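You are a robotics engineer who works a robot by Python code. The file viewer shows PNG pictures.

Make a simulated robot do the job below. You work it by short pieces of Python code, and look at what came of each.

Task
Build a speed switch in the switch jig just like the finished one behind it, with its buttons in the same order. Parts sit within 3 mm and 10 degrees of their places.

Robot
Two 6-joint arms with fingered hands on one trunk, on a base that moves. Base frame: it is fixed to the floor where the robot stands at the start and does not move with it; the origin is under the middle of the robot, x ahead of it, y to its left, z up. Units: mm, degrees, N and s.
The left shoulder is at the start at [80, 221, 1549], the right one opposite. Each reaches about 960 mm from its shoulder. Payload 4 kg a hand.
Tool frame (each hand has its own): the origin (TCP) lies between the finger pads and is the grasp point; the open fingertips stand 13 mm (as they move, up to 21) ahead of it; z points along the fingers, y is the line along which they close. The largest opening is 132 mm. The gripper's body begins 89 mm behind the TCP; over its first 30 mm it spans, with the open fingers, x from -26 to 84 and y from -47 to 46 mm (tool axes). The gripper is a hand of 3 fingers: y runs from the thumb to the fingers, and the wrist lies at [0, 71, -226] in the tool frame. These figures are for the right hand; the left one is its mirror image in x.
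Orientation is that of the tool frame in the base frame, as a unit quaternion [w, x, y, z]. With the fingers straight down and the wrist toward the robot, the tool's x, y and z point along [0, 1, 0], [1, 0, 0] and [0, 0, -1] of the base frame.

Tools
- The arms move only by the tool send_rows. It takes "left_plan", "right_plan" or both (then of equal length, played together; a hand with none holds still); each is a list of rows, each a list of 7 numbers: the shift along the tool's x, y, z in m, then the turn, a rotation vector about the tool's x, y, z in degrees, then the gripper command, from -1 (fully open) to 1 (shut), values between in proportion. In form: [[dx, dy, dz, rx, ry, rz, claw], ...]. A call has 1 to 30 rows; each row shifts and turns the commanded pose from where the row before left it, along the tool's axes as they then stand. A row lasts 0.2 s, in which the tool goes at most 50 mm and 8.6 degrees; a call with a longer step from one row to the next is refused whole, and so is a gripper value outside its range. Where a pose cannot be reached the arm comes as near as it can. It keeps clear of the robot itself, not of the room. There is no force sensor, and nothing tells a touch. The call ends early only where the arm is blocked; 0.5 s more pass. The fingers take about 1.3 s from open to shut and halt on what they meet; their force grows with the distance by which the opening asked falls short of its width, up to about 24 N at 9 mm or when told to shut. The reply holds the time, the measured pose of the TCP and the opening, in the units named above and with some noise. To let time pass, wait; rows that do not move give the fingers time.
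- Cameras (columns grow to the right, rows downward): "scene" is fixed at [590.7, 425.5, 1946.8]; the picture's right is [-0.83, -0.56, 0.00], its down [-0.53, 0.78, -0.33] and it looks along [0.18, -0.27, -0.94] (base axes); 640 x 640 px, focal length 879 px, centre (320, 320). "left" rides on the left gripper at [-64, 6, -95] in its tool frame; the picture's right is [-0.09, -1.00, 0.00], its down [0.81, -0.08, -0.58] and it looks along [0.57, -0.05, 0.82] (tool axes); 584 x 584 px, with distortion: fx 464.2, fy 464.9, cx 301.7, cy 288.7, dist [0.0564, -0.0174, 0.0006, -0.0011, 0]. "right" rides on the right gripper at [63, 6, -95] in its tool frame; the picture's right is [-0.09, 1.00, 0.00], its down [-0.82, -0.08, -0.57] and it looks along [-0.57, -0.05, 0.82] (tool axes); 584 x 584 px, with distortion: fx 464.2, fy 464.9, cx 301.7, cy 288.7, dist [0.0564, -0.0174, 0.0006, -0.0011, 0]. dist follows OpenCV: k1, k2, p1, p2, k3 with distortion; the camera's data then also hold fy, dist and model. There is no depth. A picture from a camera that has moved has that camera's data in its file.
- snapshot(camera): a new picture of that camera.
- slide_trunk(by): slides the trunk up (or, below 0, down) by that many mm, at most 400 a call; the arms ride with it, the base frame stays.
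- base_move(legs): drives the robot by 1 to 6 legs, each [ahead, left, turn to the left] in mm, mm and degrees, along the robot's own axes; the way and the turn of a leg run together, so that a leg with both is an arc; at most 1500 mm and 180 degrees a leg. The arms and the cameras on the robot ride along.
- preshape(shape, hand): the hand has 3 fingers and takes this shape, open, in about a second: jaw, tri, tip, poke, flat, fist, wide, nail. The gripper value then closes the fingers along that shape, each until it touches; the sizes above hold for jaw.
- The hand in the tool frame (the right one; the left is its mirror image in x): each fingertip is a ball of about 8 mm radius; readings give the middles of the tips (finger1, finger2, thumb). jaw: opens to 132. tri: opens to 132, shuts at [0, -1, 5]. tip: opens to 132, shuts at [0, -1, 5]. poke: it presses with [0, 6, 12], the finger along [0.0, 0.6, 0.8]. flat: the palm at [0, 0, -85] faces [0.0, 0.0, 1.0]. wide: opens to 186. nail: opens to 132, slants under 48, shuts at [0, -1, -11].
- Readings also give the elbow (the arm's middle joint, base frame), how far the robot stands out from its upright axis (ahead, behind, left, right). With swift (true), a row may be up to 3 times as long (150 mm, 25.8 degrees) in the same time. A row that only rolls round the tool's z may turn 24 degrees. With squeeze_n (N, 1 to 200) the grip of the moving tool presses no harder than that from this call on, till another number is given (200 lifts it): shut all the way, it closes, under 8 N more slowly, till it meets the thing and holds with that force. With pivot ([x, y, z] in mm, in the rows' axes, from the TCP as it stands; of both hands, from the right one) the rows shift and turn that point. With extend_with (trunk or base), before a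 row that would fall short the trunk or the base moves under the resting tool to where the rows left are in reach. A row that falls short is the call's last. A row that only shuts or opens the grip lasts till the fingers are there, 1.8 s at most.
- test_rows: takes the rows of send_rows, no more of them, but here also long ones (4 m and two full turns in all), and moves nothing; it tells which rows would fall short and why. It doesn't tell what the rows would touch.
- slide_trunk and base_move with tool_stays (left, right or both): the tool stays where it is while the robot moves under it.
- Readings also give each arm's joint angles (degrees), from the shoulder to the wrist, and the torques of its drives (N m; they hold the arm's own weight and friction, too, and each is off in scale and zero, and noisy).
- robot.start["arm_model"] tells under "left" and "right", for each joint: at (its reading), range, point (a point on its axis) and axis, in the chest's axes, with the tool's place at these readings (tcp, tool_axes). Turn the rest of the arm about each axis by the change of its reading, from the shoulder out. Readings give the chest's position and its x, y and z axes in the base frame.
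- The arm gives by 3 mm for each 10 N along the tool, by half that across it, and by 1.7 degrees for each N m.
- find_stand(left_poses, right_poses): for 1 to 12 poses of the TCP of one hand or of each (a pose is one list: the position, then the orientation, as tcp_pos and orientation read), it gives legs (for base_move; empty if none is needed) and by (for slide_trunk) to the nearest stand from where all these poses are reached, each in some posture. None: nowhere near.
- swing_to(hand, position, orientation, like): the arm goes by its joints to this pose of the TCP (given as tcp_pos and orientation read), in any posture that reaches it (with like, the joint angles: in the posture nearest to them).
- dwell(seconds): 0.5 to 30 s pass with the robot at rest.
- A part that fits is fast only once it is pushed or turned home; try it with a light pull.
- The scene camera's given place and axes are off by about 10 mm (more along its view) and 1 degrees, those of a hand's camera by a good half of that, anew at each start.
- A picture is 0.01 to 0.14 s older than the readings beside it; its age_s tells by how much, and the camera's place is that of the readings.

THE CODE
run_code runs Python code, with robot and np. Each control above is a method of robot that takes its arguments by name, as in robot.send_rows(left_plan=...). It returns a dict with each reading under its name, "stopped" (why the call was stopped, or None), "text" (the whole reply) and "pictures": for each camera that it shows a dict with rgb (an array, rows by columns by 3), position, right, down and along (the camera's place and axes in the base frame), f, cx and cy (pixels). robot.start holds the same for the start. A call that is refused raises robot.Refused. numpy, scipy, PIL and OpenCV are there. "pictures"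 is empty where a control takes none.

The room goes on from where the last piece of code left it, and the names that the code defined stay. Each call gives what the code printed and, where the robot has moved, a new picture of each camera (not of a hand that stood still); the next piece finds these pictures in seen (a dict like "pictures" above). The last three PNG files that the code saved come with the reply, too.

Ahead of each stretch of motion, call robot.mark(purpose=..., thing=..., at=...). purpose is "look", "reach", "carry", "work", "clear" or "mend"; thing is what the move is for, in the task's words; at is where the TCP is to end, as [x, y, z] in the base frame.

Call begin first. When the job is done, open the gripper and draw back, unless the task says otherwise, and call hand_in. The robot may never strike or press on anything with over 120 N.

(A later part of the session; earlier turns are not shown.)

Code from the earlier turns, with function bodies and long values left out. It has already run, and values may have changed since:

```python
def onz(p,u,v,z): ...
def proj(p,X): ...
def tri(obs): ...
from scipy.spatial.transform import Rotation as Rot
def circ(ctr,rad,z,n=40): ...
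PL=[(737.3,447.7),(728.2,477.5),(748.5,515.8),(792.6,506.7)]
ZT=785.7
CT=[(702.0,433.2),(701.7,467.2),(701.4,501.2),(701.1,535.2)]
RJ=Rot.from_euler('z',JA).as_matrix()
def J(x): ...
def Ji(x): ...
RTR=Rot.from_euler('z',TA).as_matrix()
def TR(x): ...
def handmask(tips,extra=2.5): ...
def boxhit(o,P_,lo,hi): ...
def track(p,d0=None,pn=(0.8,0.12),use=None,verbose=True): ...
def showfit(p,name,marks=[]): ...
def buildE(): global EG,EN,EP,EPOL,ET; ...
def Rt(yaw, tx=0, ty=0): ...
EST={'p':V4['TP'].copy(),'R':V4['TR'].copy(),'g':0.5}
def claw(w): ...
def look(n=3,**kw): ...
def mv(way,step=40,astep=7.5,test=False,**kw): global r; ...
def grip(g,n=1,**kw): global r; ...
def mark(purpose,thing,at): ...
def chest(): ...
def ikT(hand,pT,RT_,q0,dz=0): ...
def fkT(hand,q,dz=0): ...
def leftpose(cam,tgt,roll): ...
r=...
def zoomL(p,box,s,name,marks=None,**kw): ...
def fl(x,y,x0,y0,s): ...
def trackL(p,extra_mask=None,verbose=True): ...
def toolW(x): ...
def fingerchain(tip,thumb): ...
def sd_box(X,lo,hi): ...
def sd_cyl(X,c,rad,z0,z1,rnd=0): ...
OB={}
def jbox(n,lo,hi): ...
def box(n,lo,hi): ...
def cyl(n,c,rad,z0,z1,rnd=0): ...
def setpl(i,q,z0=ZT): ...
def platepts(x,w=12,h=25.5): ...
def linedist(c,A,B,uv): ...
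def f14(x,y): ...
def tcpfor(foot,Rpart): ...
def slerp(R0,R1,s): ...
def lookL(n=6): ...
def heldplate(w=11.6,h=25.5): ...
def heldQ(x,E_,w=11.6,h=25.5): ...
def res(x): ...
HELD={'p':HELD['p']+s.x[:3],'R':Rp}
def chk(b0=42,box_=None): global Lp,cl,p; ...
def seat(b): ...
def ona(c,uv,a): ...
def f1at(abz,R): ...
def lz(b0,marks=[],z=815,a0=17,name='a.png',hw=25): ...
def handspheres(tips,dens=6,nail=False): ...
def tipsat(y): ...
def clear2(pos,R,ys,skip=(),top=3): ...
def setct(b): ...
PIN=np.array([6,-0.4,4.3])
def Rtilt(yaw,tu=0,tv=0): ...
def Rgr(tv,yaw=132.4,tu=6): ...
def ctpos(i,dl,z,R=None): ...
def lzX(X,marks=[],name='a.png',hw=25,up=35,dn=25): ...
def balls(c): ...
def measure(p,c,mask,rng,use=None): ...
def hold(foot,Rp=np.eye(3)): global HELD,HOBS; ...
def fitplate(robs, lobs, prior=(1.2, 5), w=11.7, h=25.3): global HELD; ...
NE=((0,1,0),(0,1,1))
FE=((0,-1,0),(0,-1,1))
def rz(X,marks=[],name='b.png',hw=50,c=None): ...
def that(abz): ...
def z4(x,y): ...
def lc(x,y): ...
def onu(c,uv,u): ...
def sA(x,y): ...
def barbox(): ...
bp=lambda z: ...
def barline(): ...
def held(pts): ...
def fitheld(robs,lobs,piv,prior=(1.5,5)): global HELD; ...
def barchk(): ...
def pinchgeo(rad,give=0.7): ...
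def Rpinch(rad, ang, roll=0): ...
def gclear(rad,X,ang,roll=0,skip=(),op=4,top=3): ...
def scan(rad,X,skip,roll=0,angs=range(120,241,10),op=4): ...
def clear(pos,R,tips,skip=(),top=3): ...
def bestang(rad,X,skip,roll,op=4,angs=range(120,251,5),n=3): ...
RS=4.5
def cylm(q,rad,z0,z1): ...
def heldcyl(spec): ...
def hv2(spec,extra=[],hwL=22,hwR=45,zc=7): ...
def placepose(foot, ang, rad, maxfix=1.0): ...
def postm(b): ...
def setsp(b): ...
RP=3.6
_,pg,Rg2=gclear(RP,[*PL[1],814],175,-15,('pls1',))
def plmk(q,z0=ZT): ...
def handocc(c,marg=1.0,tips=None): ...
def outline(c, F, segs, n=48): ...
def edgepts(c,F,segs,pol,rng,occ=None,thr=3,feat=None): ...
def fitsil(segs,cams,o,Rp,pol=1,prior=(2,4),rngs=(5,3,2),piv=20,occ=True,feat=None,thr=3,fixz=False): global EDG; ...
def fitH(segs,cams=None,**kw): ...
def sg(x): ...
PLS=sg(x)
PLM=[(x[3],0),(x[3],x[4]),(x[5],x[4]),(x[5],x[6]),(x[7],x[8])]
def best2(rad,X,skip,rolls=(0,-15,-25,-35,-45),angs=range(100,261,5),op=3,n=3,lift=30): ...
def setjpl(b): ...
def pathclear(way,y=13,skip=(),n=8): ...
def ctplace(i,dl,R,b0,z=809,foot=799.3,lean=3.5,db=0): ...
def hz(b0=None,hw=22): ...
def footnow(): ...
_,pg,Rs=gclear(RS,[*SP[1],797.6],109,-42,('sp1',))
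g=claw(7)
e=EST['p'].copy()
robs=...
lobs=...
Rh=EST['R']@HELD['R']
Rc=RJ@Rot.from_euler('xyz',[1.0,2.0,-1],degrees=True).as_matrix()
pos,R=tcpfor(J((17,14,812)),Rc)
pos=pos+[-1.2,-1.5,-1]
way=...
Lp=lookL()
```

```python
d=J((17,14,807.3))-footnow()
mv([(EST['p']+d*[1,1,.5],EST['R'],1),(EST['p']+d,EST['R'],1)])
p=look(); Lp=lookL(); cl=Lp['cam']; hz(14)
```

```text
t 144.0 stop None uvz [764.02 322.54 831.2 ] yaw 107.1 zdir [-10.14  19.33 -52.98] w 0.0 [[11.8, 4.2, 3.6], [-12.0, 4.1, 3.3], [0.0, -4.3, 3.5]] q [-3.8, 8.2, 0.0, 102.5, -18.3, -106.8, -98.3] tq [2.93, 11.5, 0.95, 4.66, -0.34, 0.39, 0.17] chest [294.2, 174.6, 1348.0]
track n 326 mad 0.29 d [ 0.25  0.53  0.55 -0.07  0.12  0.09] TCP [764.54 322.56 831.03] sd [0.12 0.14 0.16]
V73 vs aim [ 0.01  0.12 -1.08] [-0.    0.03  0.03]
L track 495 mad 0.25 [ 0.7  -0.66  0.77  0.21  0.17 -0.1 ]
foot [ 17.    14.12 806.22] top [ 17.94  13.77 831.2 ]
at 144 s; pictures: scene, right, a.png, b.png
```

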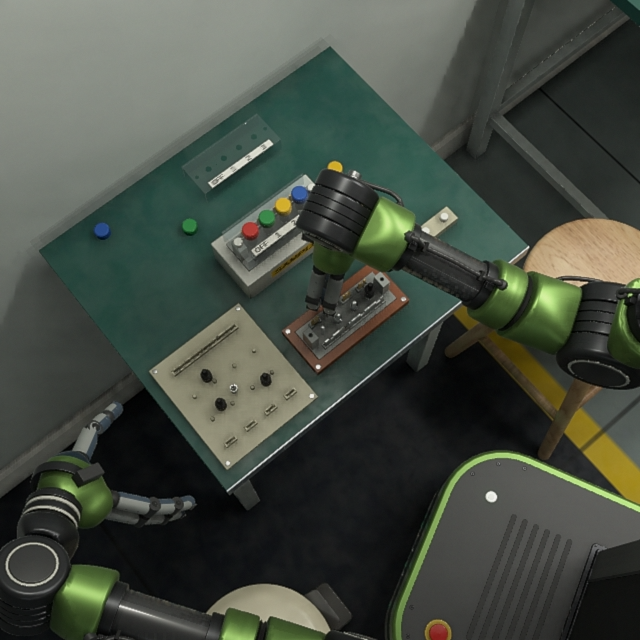

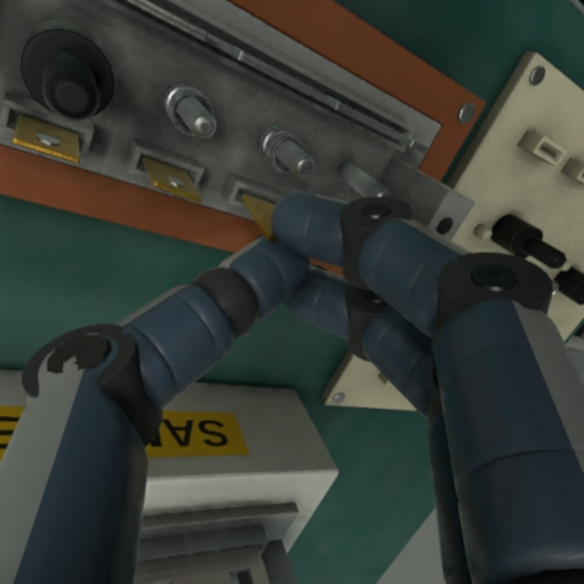

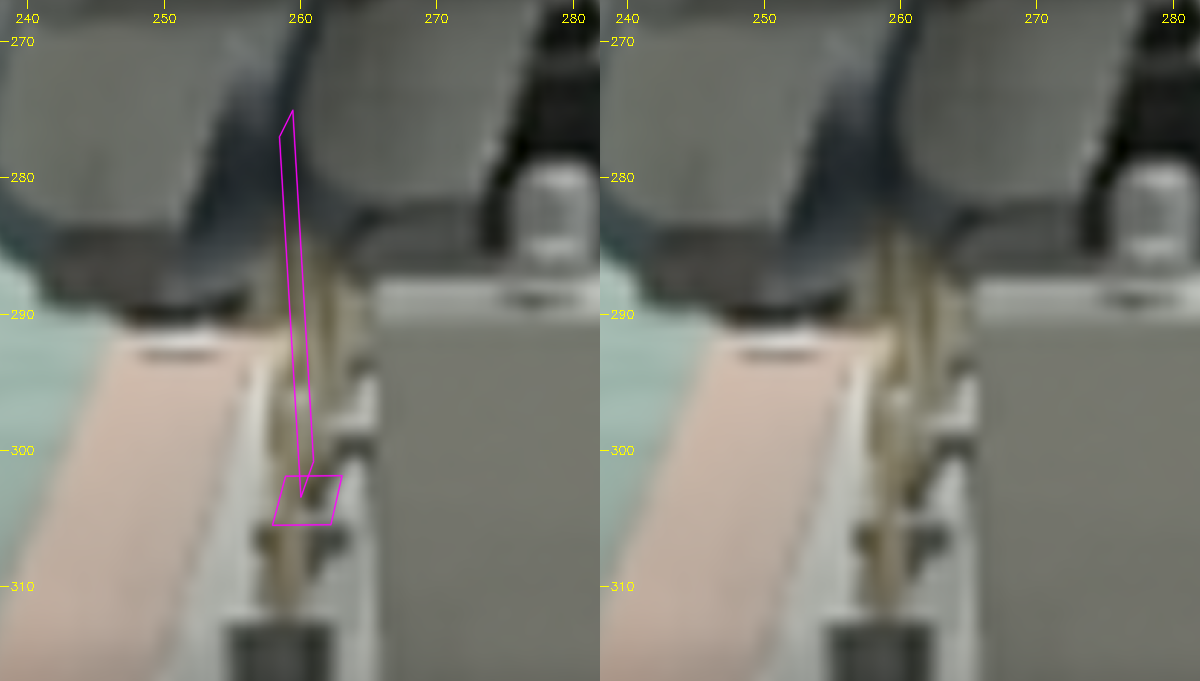

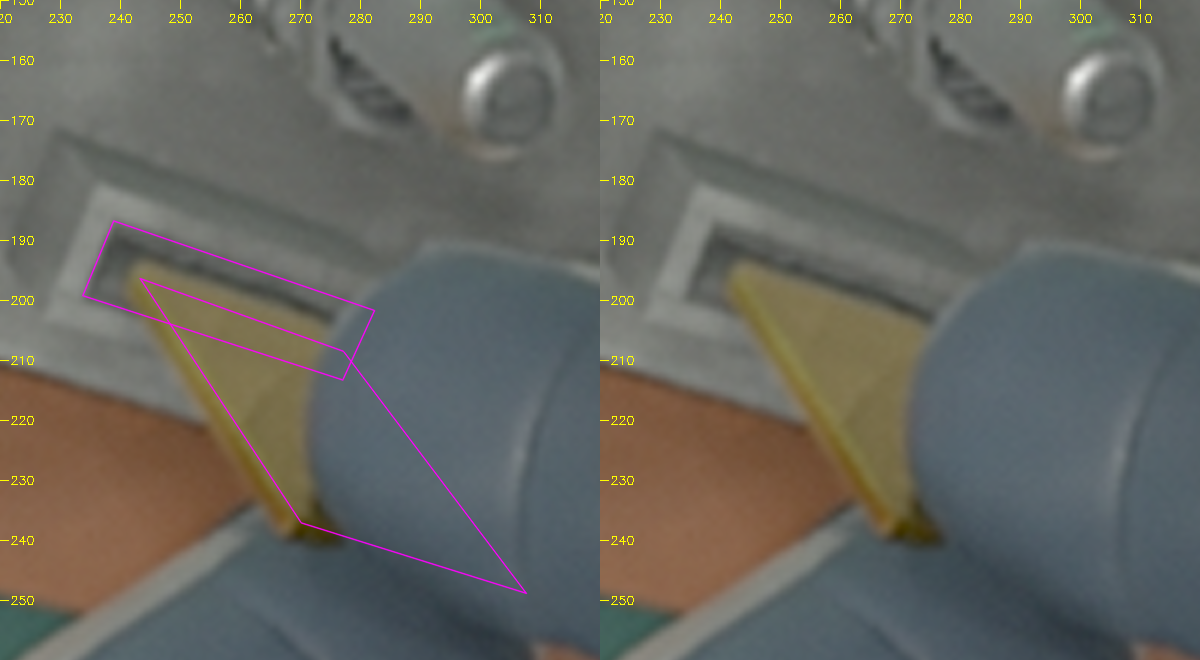

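```python
d=J((17.0,13.9,799.8))-footnow(); e=EST['p'].copy(); R=EST['R'].copy()
mv([(e+d,R,1,2)])
p=look(); Lp=lookL(); cl=Lp['cam']; hz(14); print(clear(EST['p'],EST['R'],r['right_fingertips']),clear(EST['p'],EST['R'],tipsat(10)))
```

```text
t 145.1 stop None uvz [763.42 322.46 826.2 ] yaw 107.1 zdir [-10.08  19.48 -52.94] w 0.0 [[11.8, 4.2, 3.6], [-12.0, 4.1, 3.3], [0.0, -4.3, 3.5]] q [-3.8, 7.9, 0.0, 101.8, -18.2, -105.8, -98.0] tq [4.04, 10.79, 1.54, 5.07, -0.49, 0.33, 0.2] chest [294.1, 174.7, 1348.0]
track n 318 mad 0.28 d [ 1.03  0.57  0.35 -0.12  0.09  0.12] TCP [764.31 322.7  825.55] sd [0.12 0.13 0.15]
V74 vs aim [-0.23  0.36  0.95] [-0.02 -0.07  0.04]
L track 479 mad 0.27 [ 0.81 -0.69  0.74  0.19  0.18 -0.1 ]
foot [ 16.8   14.24 800.74] top [ 17.71  13.9  825.72]
[(1.5, 'post14'), (3.8, 'jsp14'), (6.3, 'jct42')] [(0.9, 'post14'), (2.7, 'jct42'), (4.5, 'jsp14')]
at 145 s; pictures: scene, right, a.png, b.png
```

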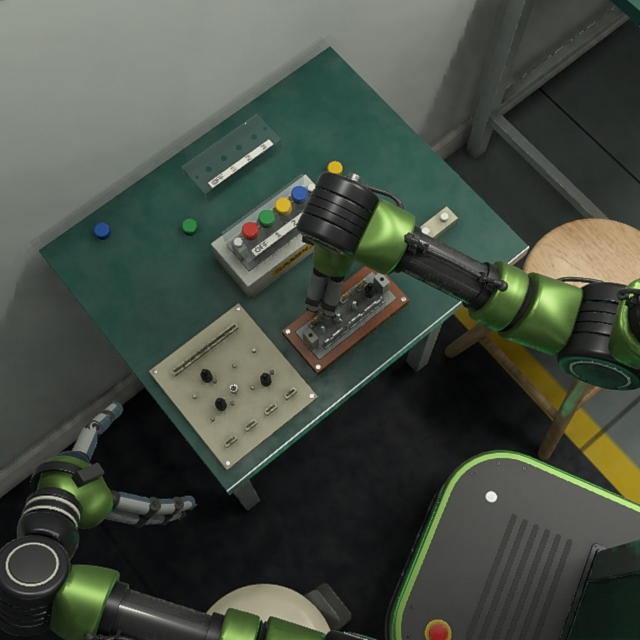

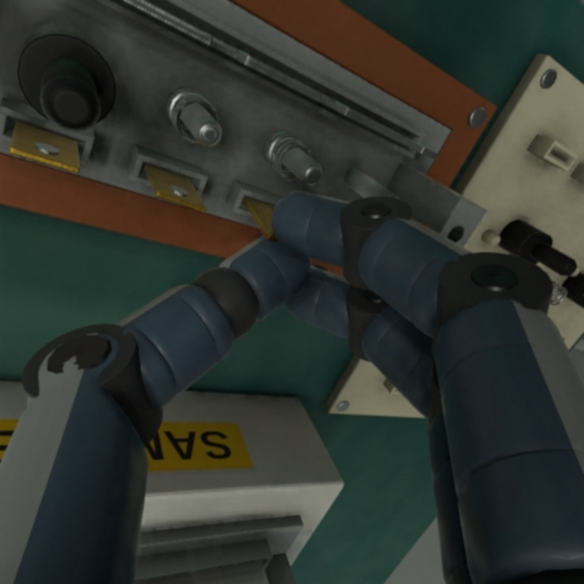

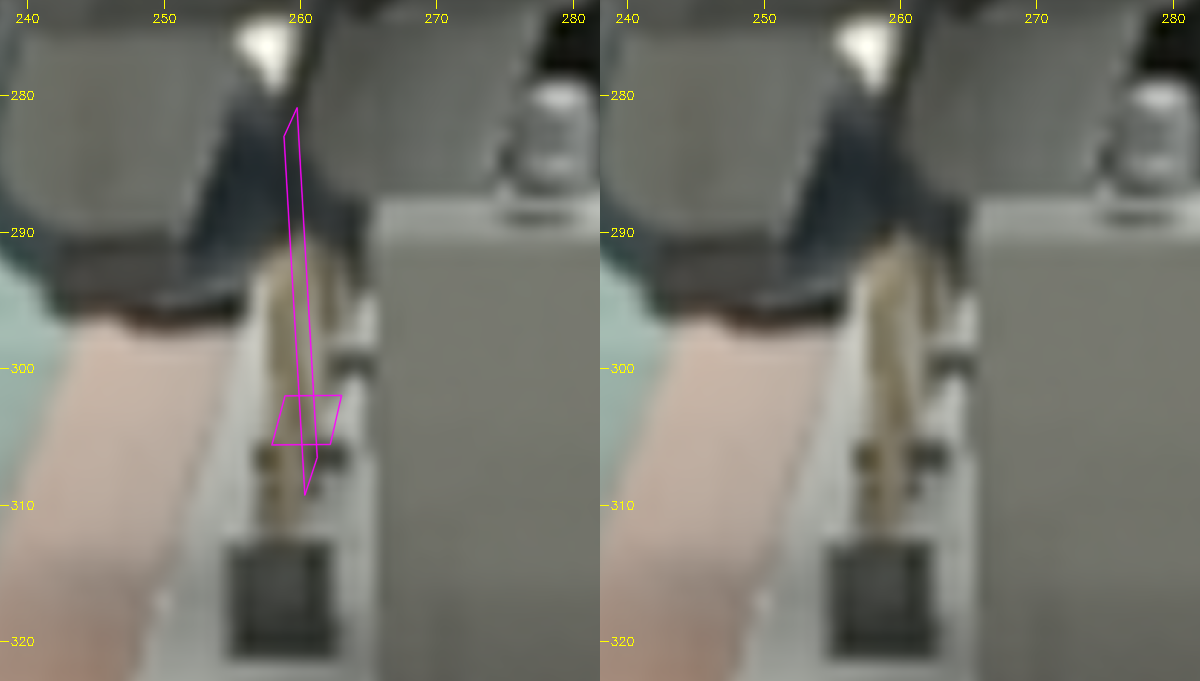

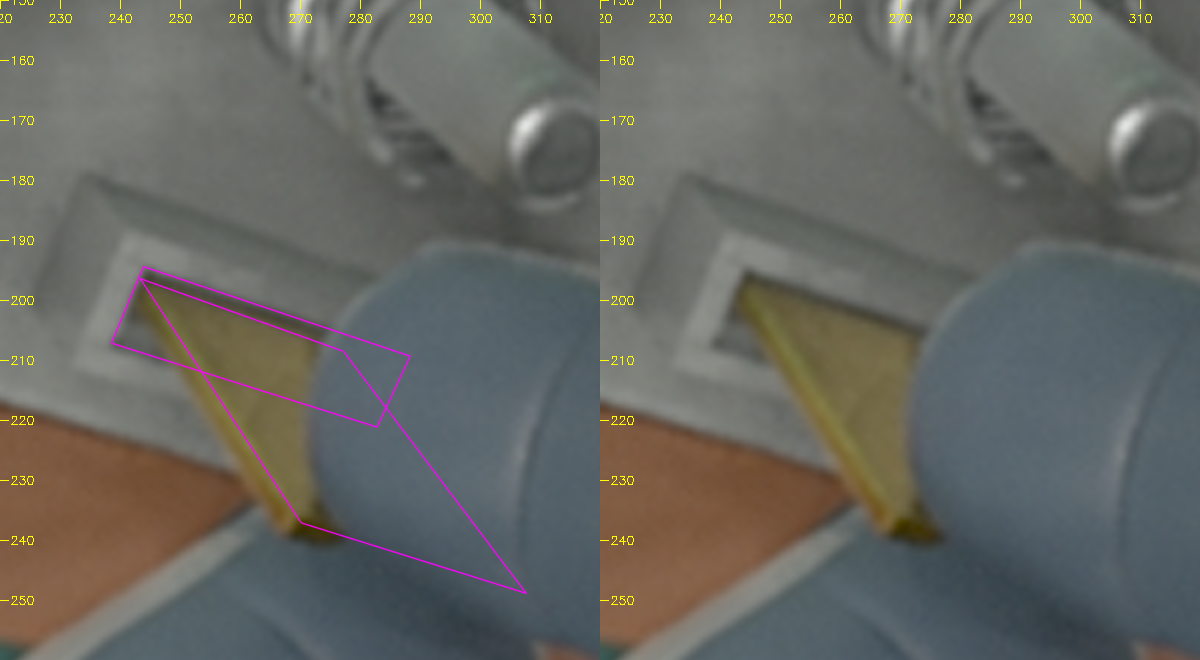

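```python
e=EST['p']+[0.1,-0.1,-1.8]; R=EST['R'].copy()
mv([(e,R,1,1)])
mark('clear','contact',e+[0,0,30])
mv([(e,R,claw(4)),(e,R,claw(4)),(e+[0.2,0,2],R,claw(4)),(e+[0.2,0,11],R,claw(4)),(e+[0.2,0,30],R,claw(9),10)])
p=look(); Lp=lookL(); cl=Lp['cam']
mk=[seat(42),seat(-42),seat(-14),seat(14)]
lz(14,mk); rz(J((17,10,812)),mk,hw=70)
```

```text
t 145.8 stop None uvz [764.53 321.85 822.9 ] yaw 107.1 zdir [-10.14  19.33 -52.98] w 0.0 [[11.8, 4.2, 3.6], [-12.0, 4.1, 3.3], [0.0, -4.3, 3.5]] q [-3.8, 7.8, 0.0, 101.5, -18.2, -105.4, -97.9] tq [3.94, 10.92, 1.1, 6.17, -0.39, 0.36, 0.24] chest [294.2, 174.7, 1348.0]
t 148.1 stop None uvz [763.9 322.6 852.8] yaw 107.1 zdir [-10.08  19.48 -52.94] w 10.0 [[11.9, 13.1, 5.4], [-11.5, 12.3, 5.0], [-0.3, -13.3, 4.4]] q [-4.0, 9.0, 0.0, 105.2, -18.7, -110.1, -99.3] tq [4.22, 12.72, 0.73, 6.05, -0.39, 0.3, 0.18] chest [294.1, 174.6, 1348.0]
track n 367 mad 0.30 d [ 2.02  1.05 -0.31 -0.05  0.18  0.14] TCP [764.02 323.5  852.71] sd [0.15 0.16 0.18]
V75 vs aim [-0.59  0.91 -1.04] [-0.01 -0.05 -0.  ]
L track 519 mad 0.24 [ 0.93 -0.66  0.98  0.24  0.19 -0.12]
at 148 s; pictures: scene, right, a.png, b.png
```

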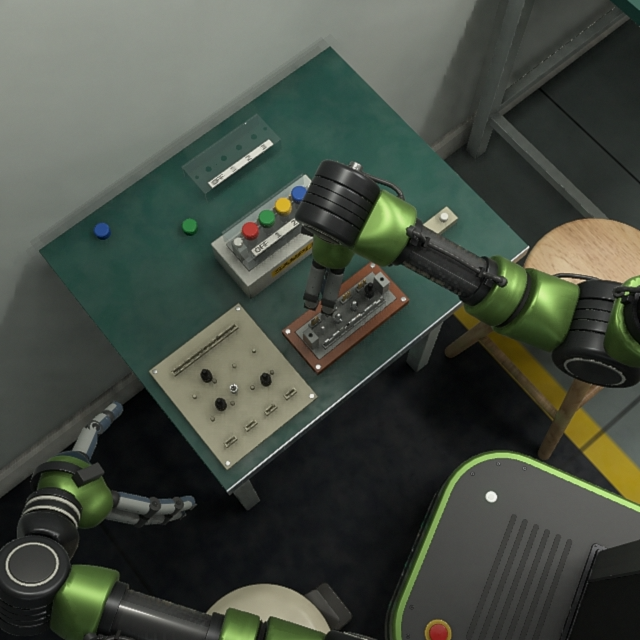

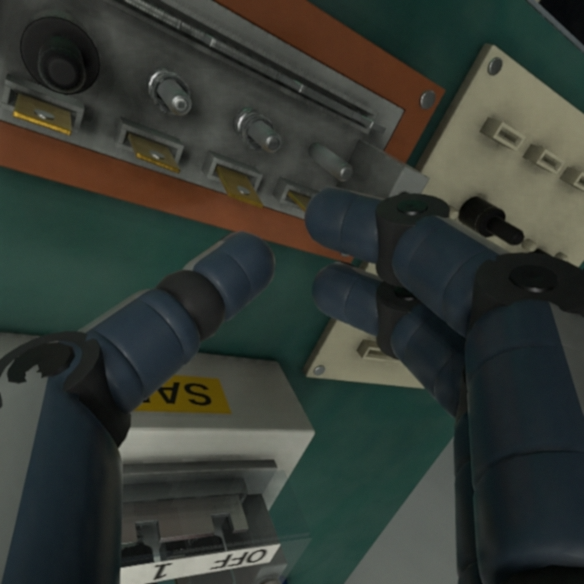

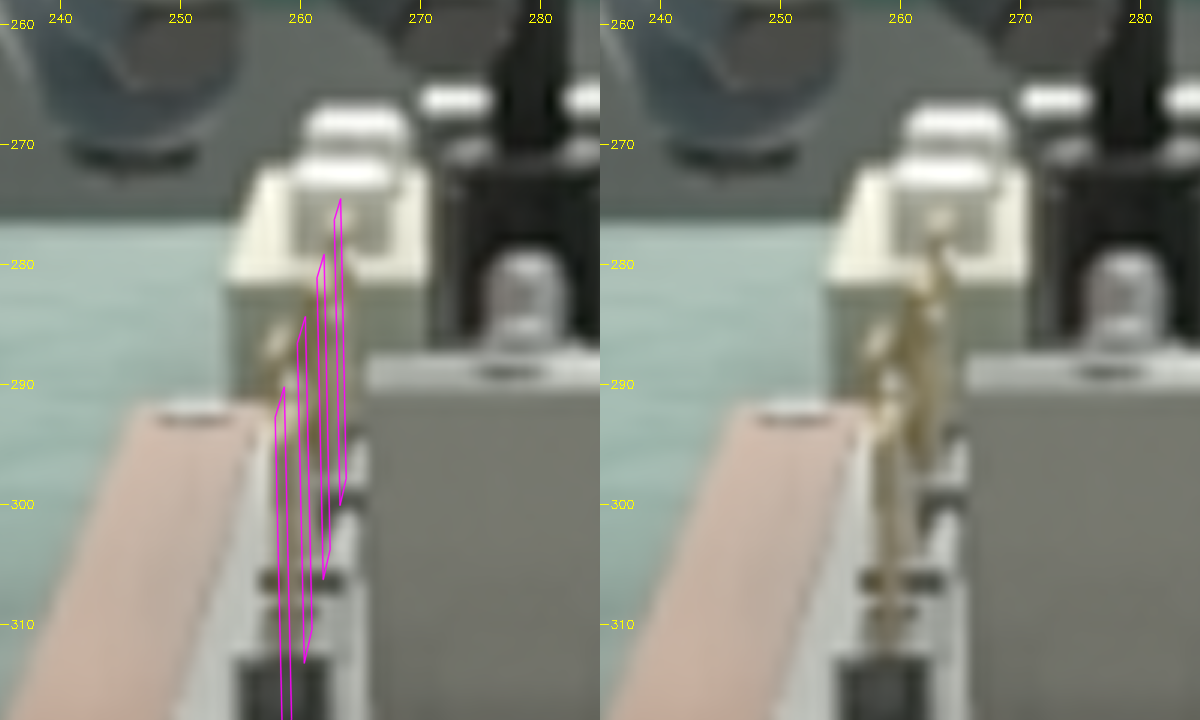

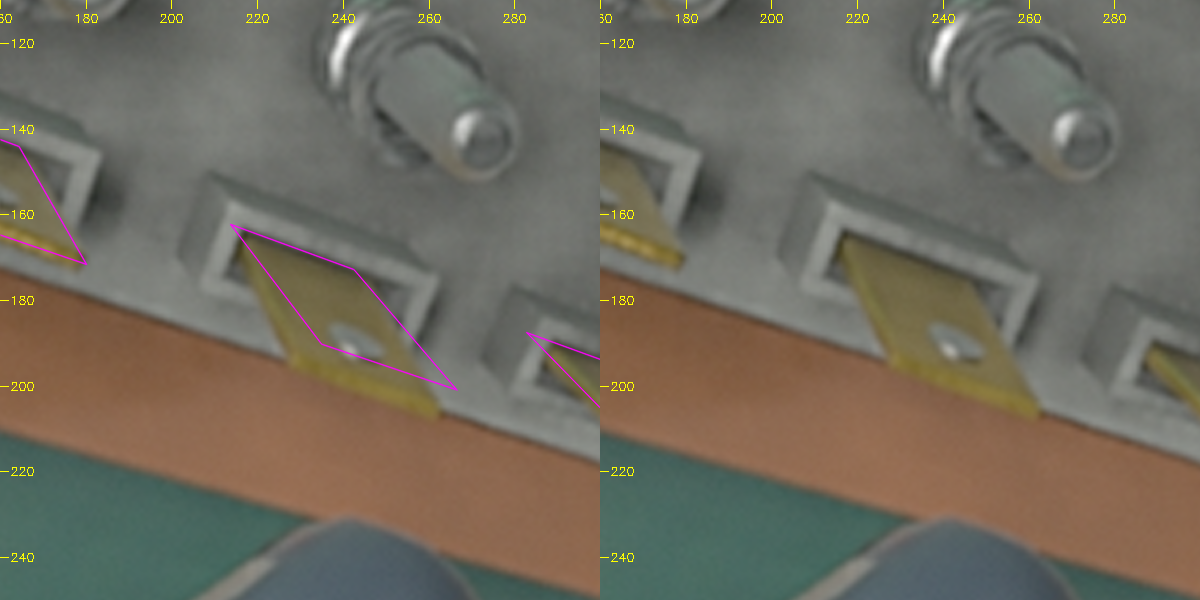

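```python
setct(14)
for uv in [(228.7,194.2),(261.3,205.2)]: print([Ji(onz(p['cam'],*uv,z)) for z in (821.0,821.7)])
X,e_=tri([(p['cam'],245,199.7),(cl,583-258.1,583-286.5)]); print(Ji(X),e_)
rz(J((17,-28,815)),[seat(-42),seat(-14)],hw=80)
uv=proj(p['cam'],seat(-14)); print(uv)
```

```text
[array([ 19.1 ,   7.66, 821.  ]), array([ 18.91,   7.37, 821.7 ])]
[array([ 19.18,  19.08, 821.  ]), array([ 18.98,  18.72, 821.7 ])]
[ 19.03  13.19 821.07] [0.09164938383708708, 0.09164938383702352]
[[128.62 130.88]
 [139.79 157.85]
 [180.07 171.58]
 [164.33 144.07]
 [128.62 130.88]]
at 148 s; pictures: b.png
```

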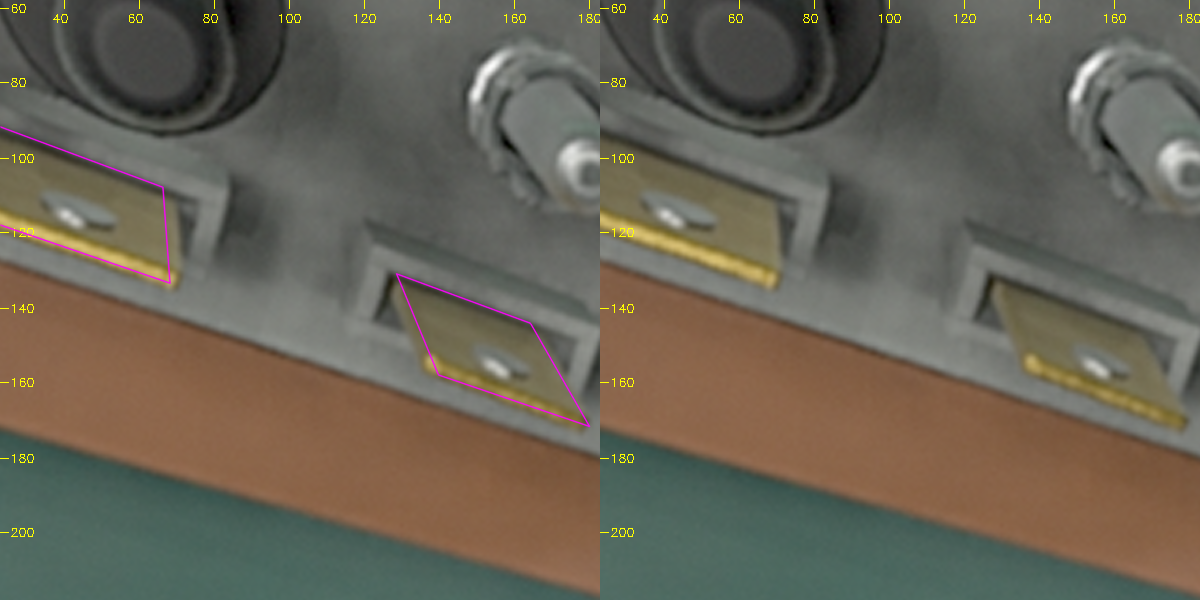

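```python
jbox('jct14',(16,8,790),(20,20,822))
print('P3 pick'); best2(3.6,[*PL[2],813.5],('pls2','plb2'),rolls=(-15,),angs=range(140,215,10),op=4,n=8)
print('place -14'); 
for ang in range(150,215,10): print(ang,gclear(3.6,J((0,-14,838.5)),ang,-15,('post-14',),4)[0])
OB1=dict(OB); setjpl(-14)
print('spring +42'); 
for roll in (-20,-25,-30,-35):
    print([(ang,gclear(RS,J((0,42,831.5)),ang,roll,('post42',),3,top=2)[0]) for ang in (150,155,160,165,170)])
print('pl +42 (no +14)',[(ang,gclear(3.6,J((0,42,838.5)),ang,-15,('post42',),4,top=1)[0]) for ang in range(150,215,10)])
setjpl(42)
print('pl +14 (with +42)',[(ang,gclear(3.6,J((0,14,838.5)),ang,-15,('post14',),4,top=1)[0]) for ang in range(150,215,10)])
OB.pop('jpls42'); OB.pop('jplb42'); setjpl(14)
print('pl +42 (with +14)',[(ang,gclear(3.6,J((0,42,838.5)),ang,-15,('post42',),4,top=1)[0]) for ang in range(150,215,10)])
OB.clear(); OB.update(OB1)
```

```text
P3 pick
    ang 160 roll -15 [(12.2, 'sp0'), (15.0, 'peg03'), (15.9, 'pls3')] -104 -77
    ang 170 roll -15 [(12.1, 'pls3'), (14.7, 'sp0'), (15.9, 'peg03')] -99 -86
    ang 150 roll -15 [(9.9, 'sp0'), (14.5, 'peg03'), (16.5, 'tray')] -109 -68
    ang 180 roll -15 [(8.7, 'pls3'), (15.0, 'peg02'), (16.1, 'peg03')] -95 -95
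    ang 210 roll -15 [(7.6, 'pls3'), (11.6, 'peg02'), (15.3, 'peg03')] -83 -124
    ang 190 roll -15 [(6.5, 'pls3'), (13.7, 'peg02'), (15.9, 'peg03')] -90 -105
    ang 200 roll -15 [(5.9, 'pls3'), (12.5, 'peg02'), (16.0, 'peg03')] -86 -114
place -14
150 [(5.1, 'jpls-42'), (6.4, 'jct-14'), (10.1, 'jplb-42')]
160 [(6.2, 'jct-14'), (9.2, 'jpls-42'), (11.7, 'jbar')]
170 [(6.0, 'jct-14'), (11.5, 'jct14'), (11.7, 'jbar')]
180 [(5.9, 'jct-14'), (11.7, 'jbar'), (12.0, 'post14')]
190 [(6.0, 'jct-14'), (11.9, 'jbar'), (12.3, 'post14')]
200 [(6.1, 'jct-14'), (11.4, 'post14'), (12.0, 'jbar')]
210 [(6.3, 'jct-14'), (11.0, 'post14'), (12.1, 'jbar')]
spring +42
[(150, [(-1.2, 'pillarL'), (0.2, 'jct42')]), (155, [(-0.8, 'pillarL'), (0.2, 'jct42')]), (160, [(-0.8, 'pillarL'), (0.2, 'jct42')]), (165, [(-0.8, 'pillarL'), (0.2, 'jct42')]), (170, [(-0.8, 'pillarL'), (0.2, 'jct42')])]
[(150, [(-0.4, 'pillarL'), (0.7, 'jct42')]), (155, [(-0.3, 'pillarL'), (0.7, 'jct42')]), (160, [(0.7, 'jct42'), (1.0, 'pillarL')]), (165, [(0.6, 'jct42'), (1.0, 'pillarL')]), (170, [(0.5, 'jct42'), (0.5, 'pillarL')])]
[(150, [(-0.2, 'pillarL'), (1.2, 'jct42')]), (155, [(0.4, 'pillarL'), (0.9, 'jct42')]), (160, [(0.6, 'jct42'), (1.3, 'pillarL')]), (165, [(0.5, 'jct42'), (1.1, 'pillarL')]), (170, [(0.4, 'jct42'), (0.4, 'pillarL')])]
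[(150, [(-0.1, 'pillarL'), (1.1, 'jct42')]), (155, [(0.8, 'jct42'), (0.9, 'pillarL')]), (160, [(0.5, 'jct42'), (1.8, 'pillarL')]), (165, [(0.4, 'jct42'), (1.8, 'pillarL')]), (170, [(0.1, 'jct42'), (1.4, 'pillarL')])]
pl +42 (no +14) [(150, [(3.2, 'pillarL')]), (160, [(4.2, 'pillarL')]), (170, [(3.6, 'pillarL')]), (180, [(3.0, 'pillarL')]), (190, [(2.8, 'pillarL')]), (200, [(2.8, 'pillarL')]), (210, [(2.8, 'pillarL')])]
pl +14 (with +42) [(150, [(-0.5, 'jpls42')]), (160, [(-3.3, 'jpls42')]), (170, [(-5.1, 'jpls42')]), (180, [(-5.3, 'jpls42')]), (190, [(-3.5, 'jpls42')]), (200, [(-1.9, 'jpls42')]), (210, [(-1.5, 'jpls42')])]
pl +42 (with +14) [(150, [(3.2, 'pillarL')]), (160, [(4.2, 'pillarL')]), (170, [(3.6, 'pillarL')]), (180, [(3.0, 'pillarL')]), (190, [(2.8, 'pillarL')]), (200, [(2.8, 'pillarL')]), (210, [(2.8, 'pillarL')])]
at 148 s; pictures: none, as the robot has not moved
```

```python
def plmk(q,z0=ZT): return [circ(q,7,z0),circ(q,7,z0+15.5),circ(q,3.6,z0+15.5),circ(q,2.7,z0+33)]
def toplunger(i,ang,ztr=862,pre=(0,0,0)):
    global pg,Rg2,p,Lp,cl,mk
    g=claw(10)
    _,pg,Rg2=gclear(RP,[*PL[i],813.5],ang,-15,('pls%d'%i,))
    hov=pg+[0,0,20]+pre
    mid=EST['p']+(hov-EST['p'])*0.82; mid[2]=ztr
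    e=EST['p']+(hov-EST['p'])*0.15; e[2]=max(ztr,EST['p'][2])
    way=[(e,slerp(EST['R'],Rg2,0.15),g),(mid,slerp(EST['R'],Rg2,0.85),g),(hov,Rg2,g,22)]
    pc=pathclear(way); print(pc); assert min(pc)[0]>4
    mark('reach','plunger',pg)
    mv(way)
    p=look(); Lp=lookL(); cl=Lp['cam']
    o,Rq=fitsil(PLS,[p['cam'],cl],[*PL[i],ZT+0.6],np.eye(3),prior=(1.5,0.05),fixz=True); print('plunger at',o,'was',PL[i])
    PL[i]=tuple(o[:2]); mk=plmk(PL[i])
    lzX([*PL[i],815],mk+balls(cl),hw=60,up=70,dn=60); rz([*PL[i],812],mk,hw=70)
toplunger(2,168,pre=(1,0,-1))
```

```text
[(13.3, 'jct14'), (20.7, 'pillarL'), (9.8, 'pls2')]
t 150.8 stop None uvz [755.32 516.78 841.5 ] yaw 119.8 zdir [ -0.53  15.53 -55.15] w 10.1 [[11.9, 13.1, 5.4], [-11.1, 13.0, 4.9], [-0.3, -13.3, 4.4]] q [-27.4, 22.2, 0.0, 83.8, -30.3, -99.0, -84.3] tq [3.67, 15.21, 1.12, 5.58, -0.67, 0.35, 0.16] chest [293.7, 175.6, 1349.3]
track n 101 mad 0.14 d [-0.42  0.38  0.07 -0.02  0.03  0.08] TCP [754.54 518.39 840.39] sd [0.35 0.32 0.21]
V76 vs aim [ 1.04 -0.56  2.28] [ 0.33 -0.   -0.03]
L track 321 mad 0.24 [ 0.76 -0.82  0.88  0.23  0.16 -0.13]
sil n [77, 93] mad 0.24 x [-0.4  -0.38  0.01 -0.   -0.01] sd [0.03 0.04 0.02 0.05 0.05]
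plunger at [748.1  515.41 786.31] was (748.5, 515.8)
at 151 s; pictures: scene, right, a.png, b.png
```

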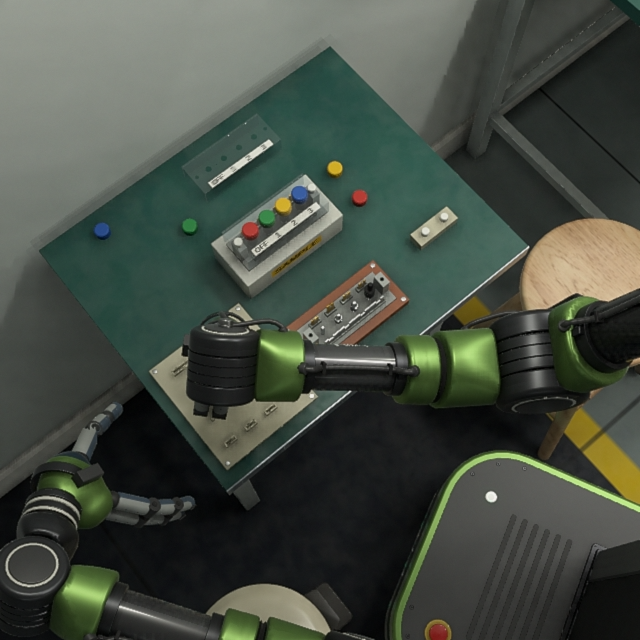

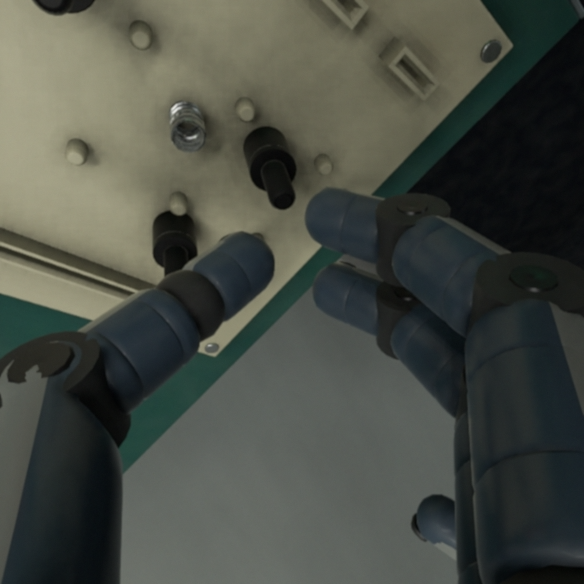

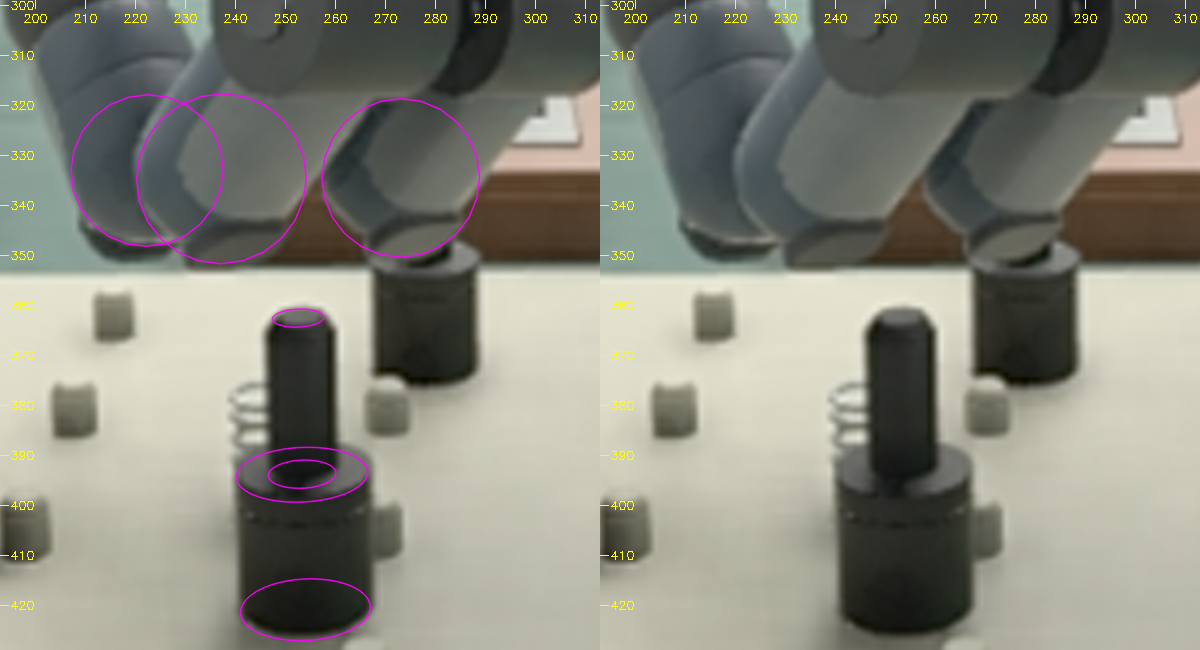

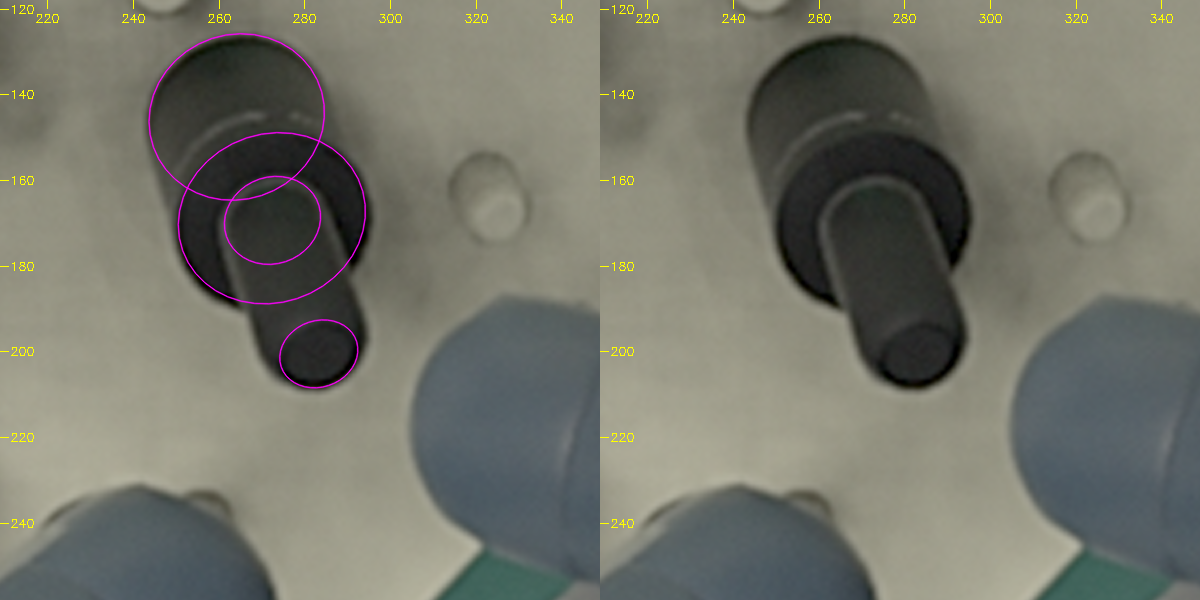

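```python
def grabplunger(i,ang):
    global p,Lp,cl
    g=claw(10); _,pg,Rg2=gclear(RP,[*PL[i],813.5],ang,-15,('pls%d'%i,))
    mv([(pg+[0,0,11],Rg2,g),(pg+[0,0,.7],Rg2,g,8)])
    p=look(); err=toolW(pinchgeo(RP)[1])-[*PL[i],813.5]; print('err',err); assert np.abs(err).max()<3.5
    mv([(pg,Rg2,g),(pg,Rg2,1),(pg,Rg2,1)],squeeze_n=6)
    p=look(); Lp=lookL(); cl=Lp['cam']; print('pinch pt',toolW(pinchgeo(RP)[1]),PL[i])
    hold([*PL[i],ZT+1]); fitH(PLS,prior=(1.5,4))
    OB.pop('pls%d'%i); OB.pop('plb%d'%i)
    hv2(PLM,hwL=45,hwR=65,zc=12)
grabplunger(2,168)
```

```text
t 151.9 stop None uvz [752.45 518.03 819.6 ] yaw 119.8 zdir [ -0.4   15.1  -55.27] w 10.1 [[11.9, 13.1, 5.4], [-11.1, 13.0, 4.9], [-0.3, -13.3, 4.4]] q [-27.9, 21.5, 0.0, 81.2, -30.5, -96.5, -82.4] tq [2.62, 16.25, 1.68, 5.23, -0.75, 0.55, 0.29] chest [293.8, 175.6, 1349.3]
track n 100 mad 0.14 d [-1.17 -0.42  0.91  0.01  0.03  0.02] TCP [751.25 517.51 819.05] sd [0.32 0.3  0.28]
V77 vs aim [-0.85 -1.05 -0.75] [-0.1  -0.25  0.  ]
err [-0.83 -1.06 -0.07]
t 153.2 stop None uvz [754.28 517.83 820.  ] yaw 119.7 zdir [ -0.56  15.39 -55.19] w 0.0 [[11.9, 10.6, 6.6], [-12.2, 5.1, 3.7], [-1.0, -6.5, 3.1]] q [-27.6, 21.7, 0.0, 81.0, -30.0, -96.5, -82.6] tq [3.55, 16.6, 1.16, 5.94, -0.72, 0.34, 0.18] chest [293.7, 175.6, 1349.3]
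track n 92 mad 0.14 d [-0.37  0.17 -0.34 -0.04  0.07  0.01] TCP [751.97 518.13 819.15] sd [0.31 0.29 0.23]
V78 vs aim [-0.14 -0.43  0.04] [0.21 0.23 0.05]
L track 267 mad 0.26 [ 0.85 -0.68  0.79  0.18  0.2  -0.13]
pinch pt [747.95 515.   813.55] (np.float64(748.1043829806575), np.float64(515.4142304377185))
sil n [48, 42] mad 0.17 x [-1.14  2.92  0.6  -0.2  -6.22] sd [0.11 0.07 0.08 0.24 0.37]
foot [ 10.6  214.   787.42] tilt u,v [-6.21  0.2 ]
at 153 s; pictures: scene, right, a.png, b.png
```

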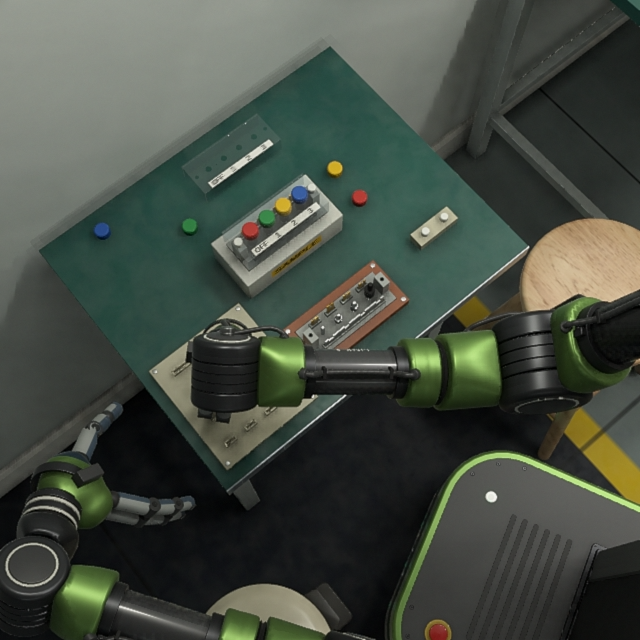

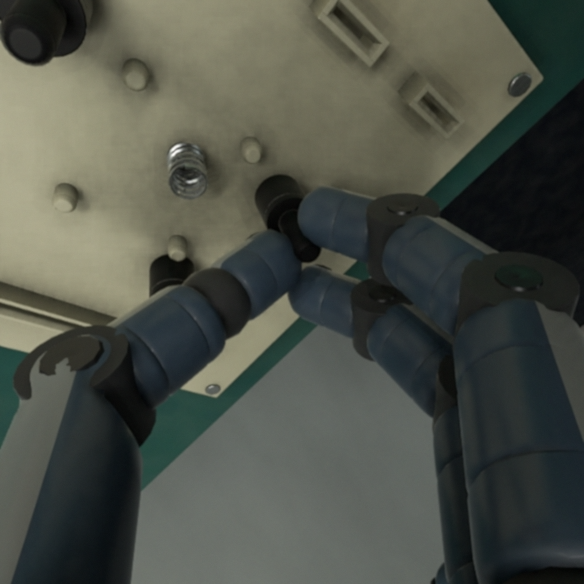

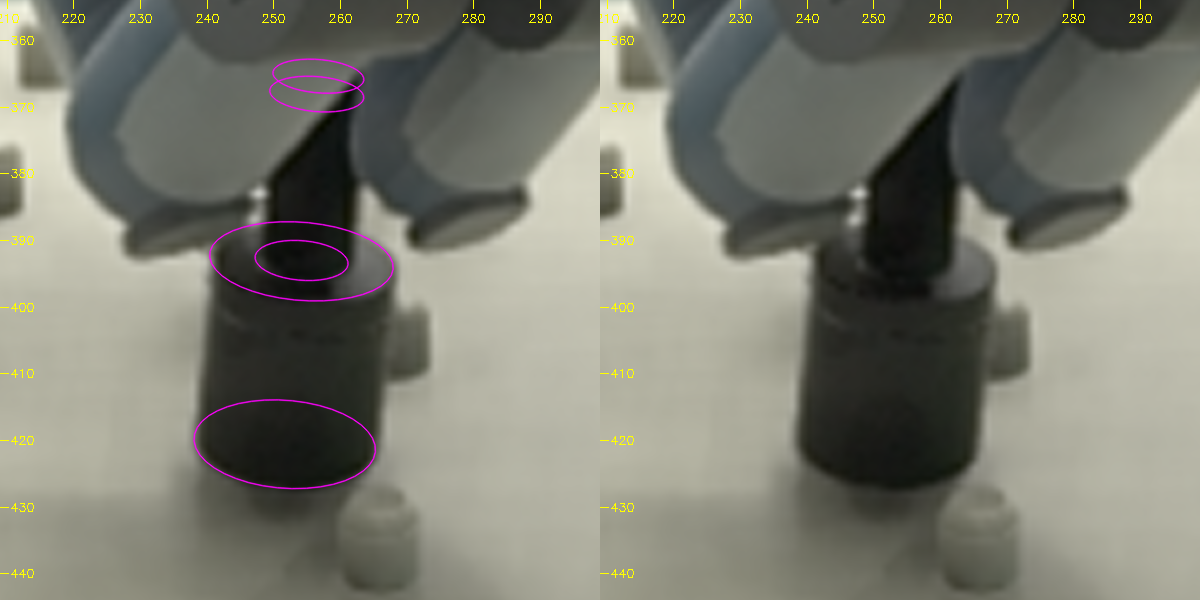

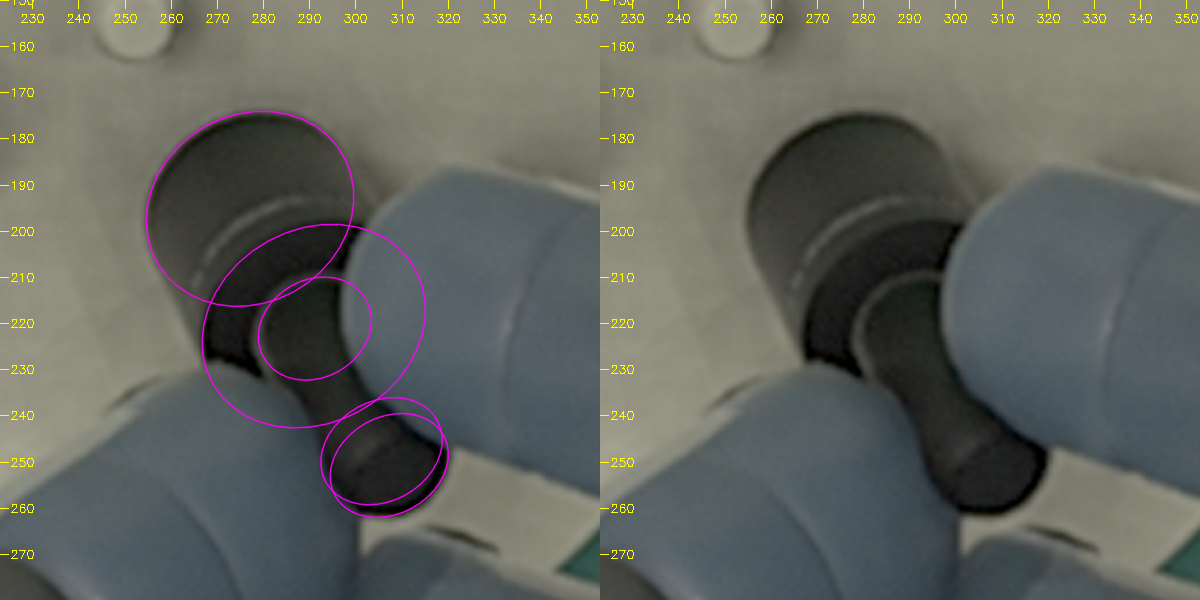

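```python
def carryplunger(b,ang,pre=(0,0,-1.5)):
    global p,Lp,cl
    pp,Rp_=placepose(J((0.2,b,829)),ang,RP,1.0); pp=pp+pre
    p0=EST['p'].copy(); R0=EST['R'].copy(); up=p0+[0,0,53]
    way=[(p0+[0,0,10],R0,1,10),(up+[0,-4,-8],R0,1,22),(up+[0,-30,2],slerp(R0,Rp_,0.15),1),(pp+[0,min(16,46-b),13],Rp_,1),(pp+[0,2,7],Rp_,1),(pp,Rp_,1)]
    pc=pathclear(way,y=9); print(pc,clear(pp+[0,0,-15],Rp_,tipsat(13),('post%d'%b,))); assert min(pc)[0]>3
    print([(np.array(w[0])+w[1]@HELD['p']).round() for w in way])
    mark('carry','plunger',pp+[0,0,-16])
    mv(way)
    p=look(); Lp=lookL(); cl=Lp['cam']; fitH(PLS,prior=(1.5,4))
    hv2(PLM,postm(b),hwL=30,hwR=65,zc=10)
carryplunger(-14,180)
```

```text
[(15.1, 'pls3'), (19.7, 'pls3'), (41.4, 'pls3'), (28.4, 'pillarL'), (22.6, 'jpls-42'), (17.5, 'jpls-42')] [(4.2, 'jct-14'), (12.6, 'post14'), (12.8, 'jct-42')]
[array([749., 518., 797.]), array([749., 514., 832.]), array([749., 488., 842.]), array([740., 306., 840.]), array([740., 292., 834.]), array([740., 290., 828.])]
t 156.1 stop None uvz [747.1  290.77 857.8 ] yaw 130.7 zdir [ -9.59  13.63 -54.82] w 0.0 [[12.2, 10.1, 5.2], [-12.2, 5.1, 3.7], [0.1, -6.2, 3.8]] q [-3.3, 2.2, 0.0, 114.2, -19.3, -99.5, -120.6] tq [4.06, 10.12, 1.81, 5.13, -0.49, 0.47, 0.16] chest [293.7, 175.6, 1349.0]
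track n 365 mad 0.24 d [ 0.43 -0.32 -0.24 -0.02  0.05 -0.23] TCP [747.19 290.28 857.23] sd [0.21 0.1  0.17]
V79 vs aim [ 0.62 -0.98 -1.5 ] [-0.41 -0.16 -0.29]
L track 521 mad 0.25 [ 0.91 -0.66  0.97  0.23  0.2  -0.12]
sil n [45, 42] mad 0.26 x [ 0.85  1.48 -1.93 -2.55  3.09] sd [0.13 0.14 0.16 0.36 0.46]
foot [  0.68 -14.59 824.12] tilt u,v [2.91 2.96]
at 156 s; pictures: scene, right, a.png, b.png
```

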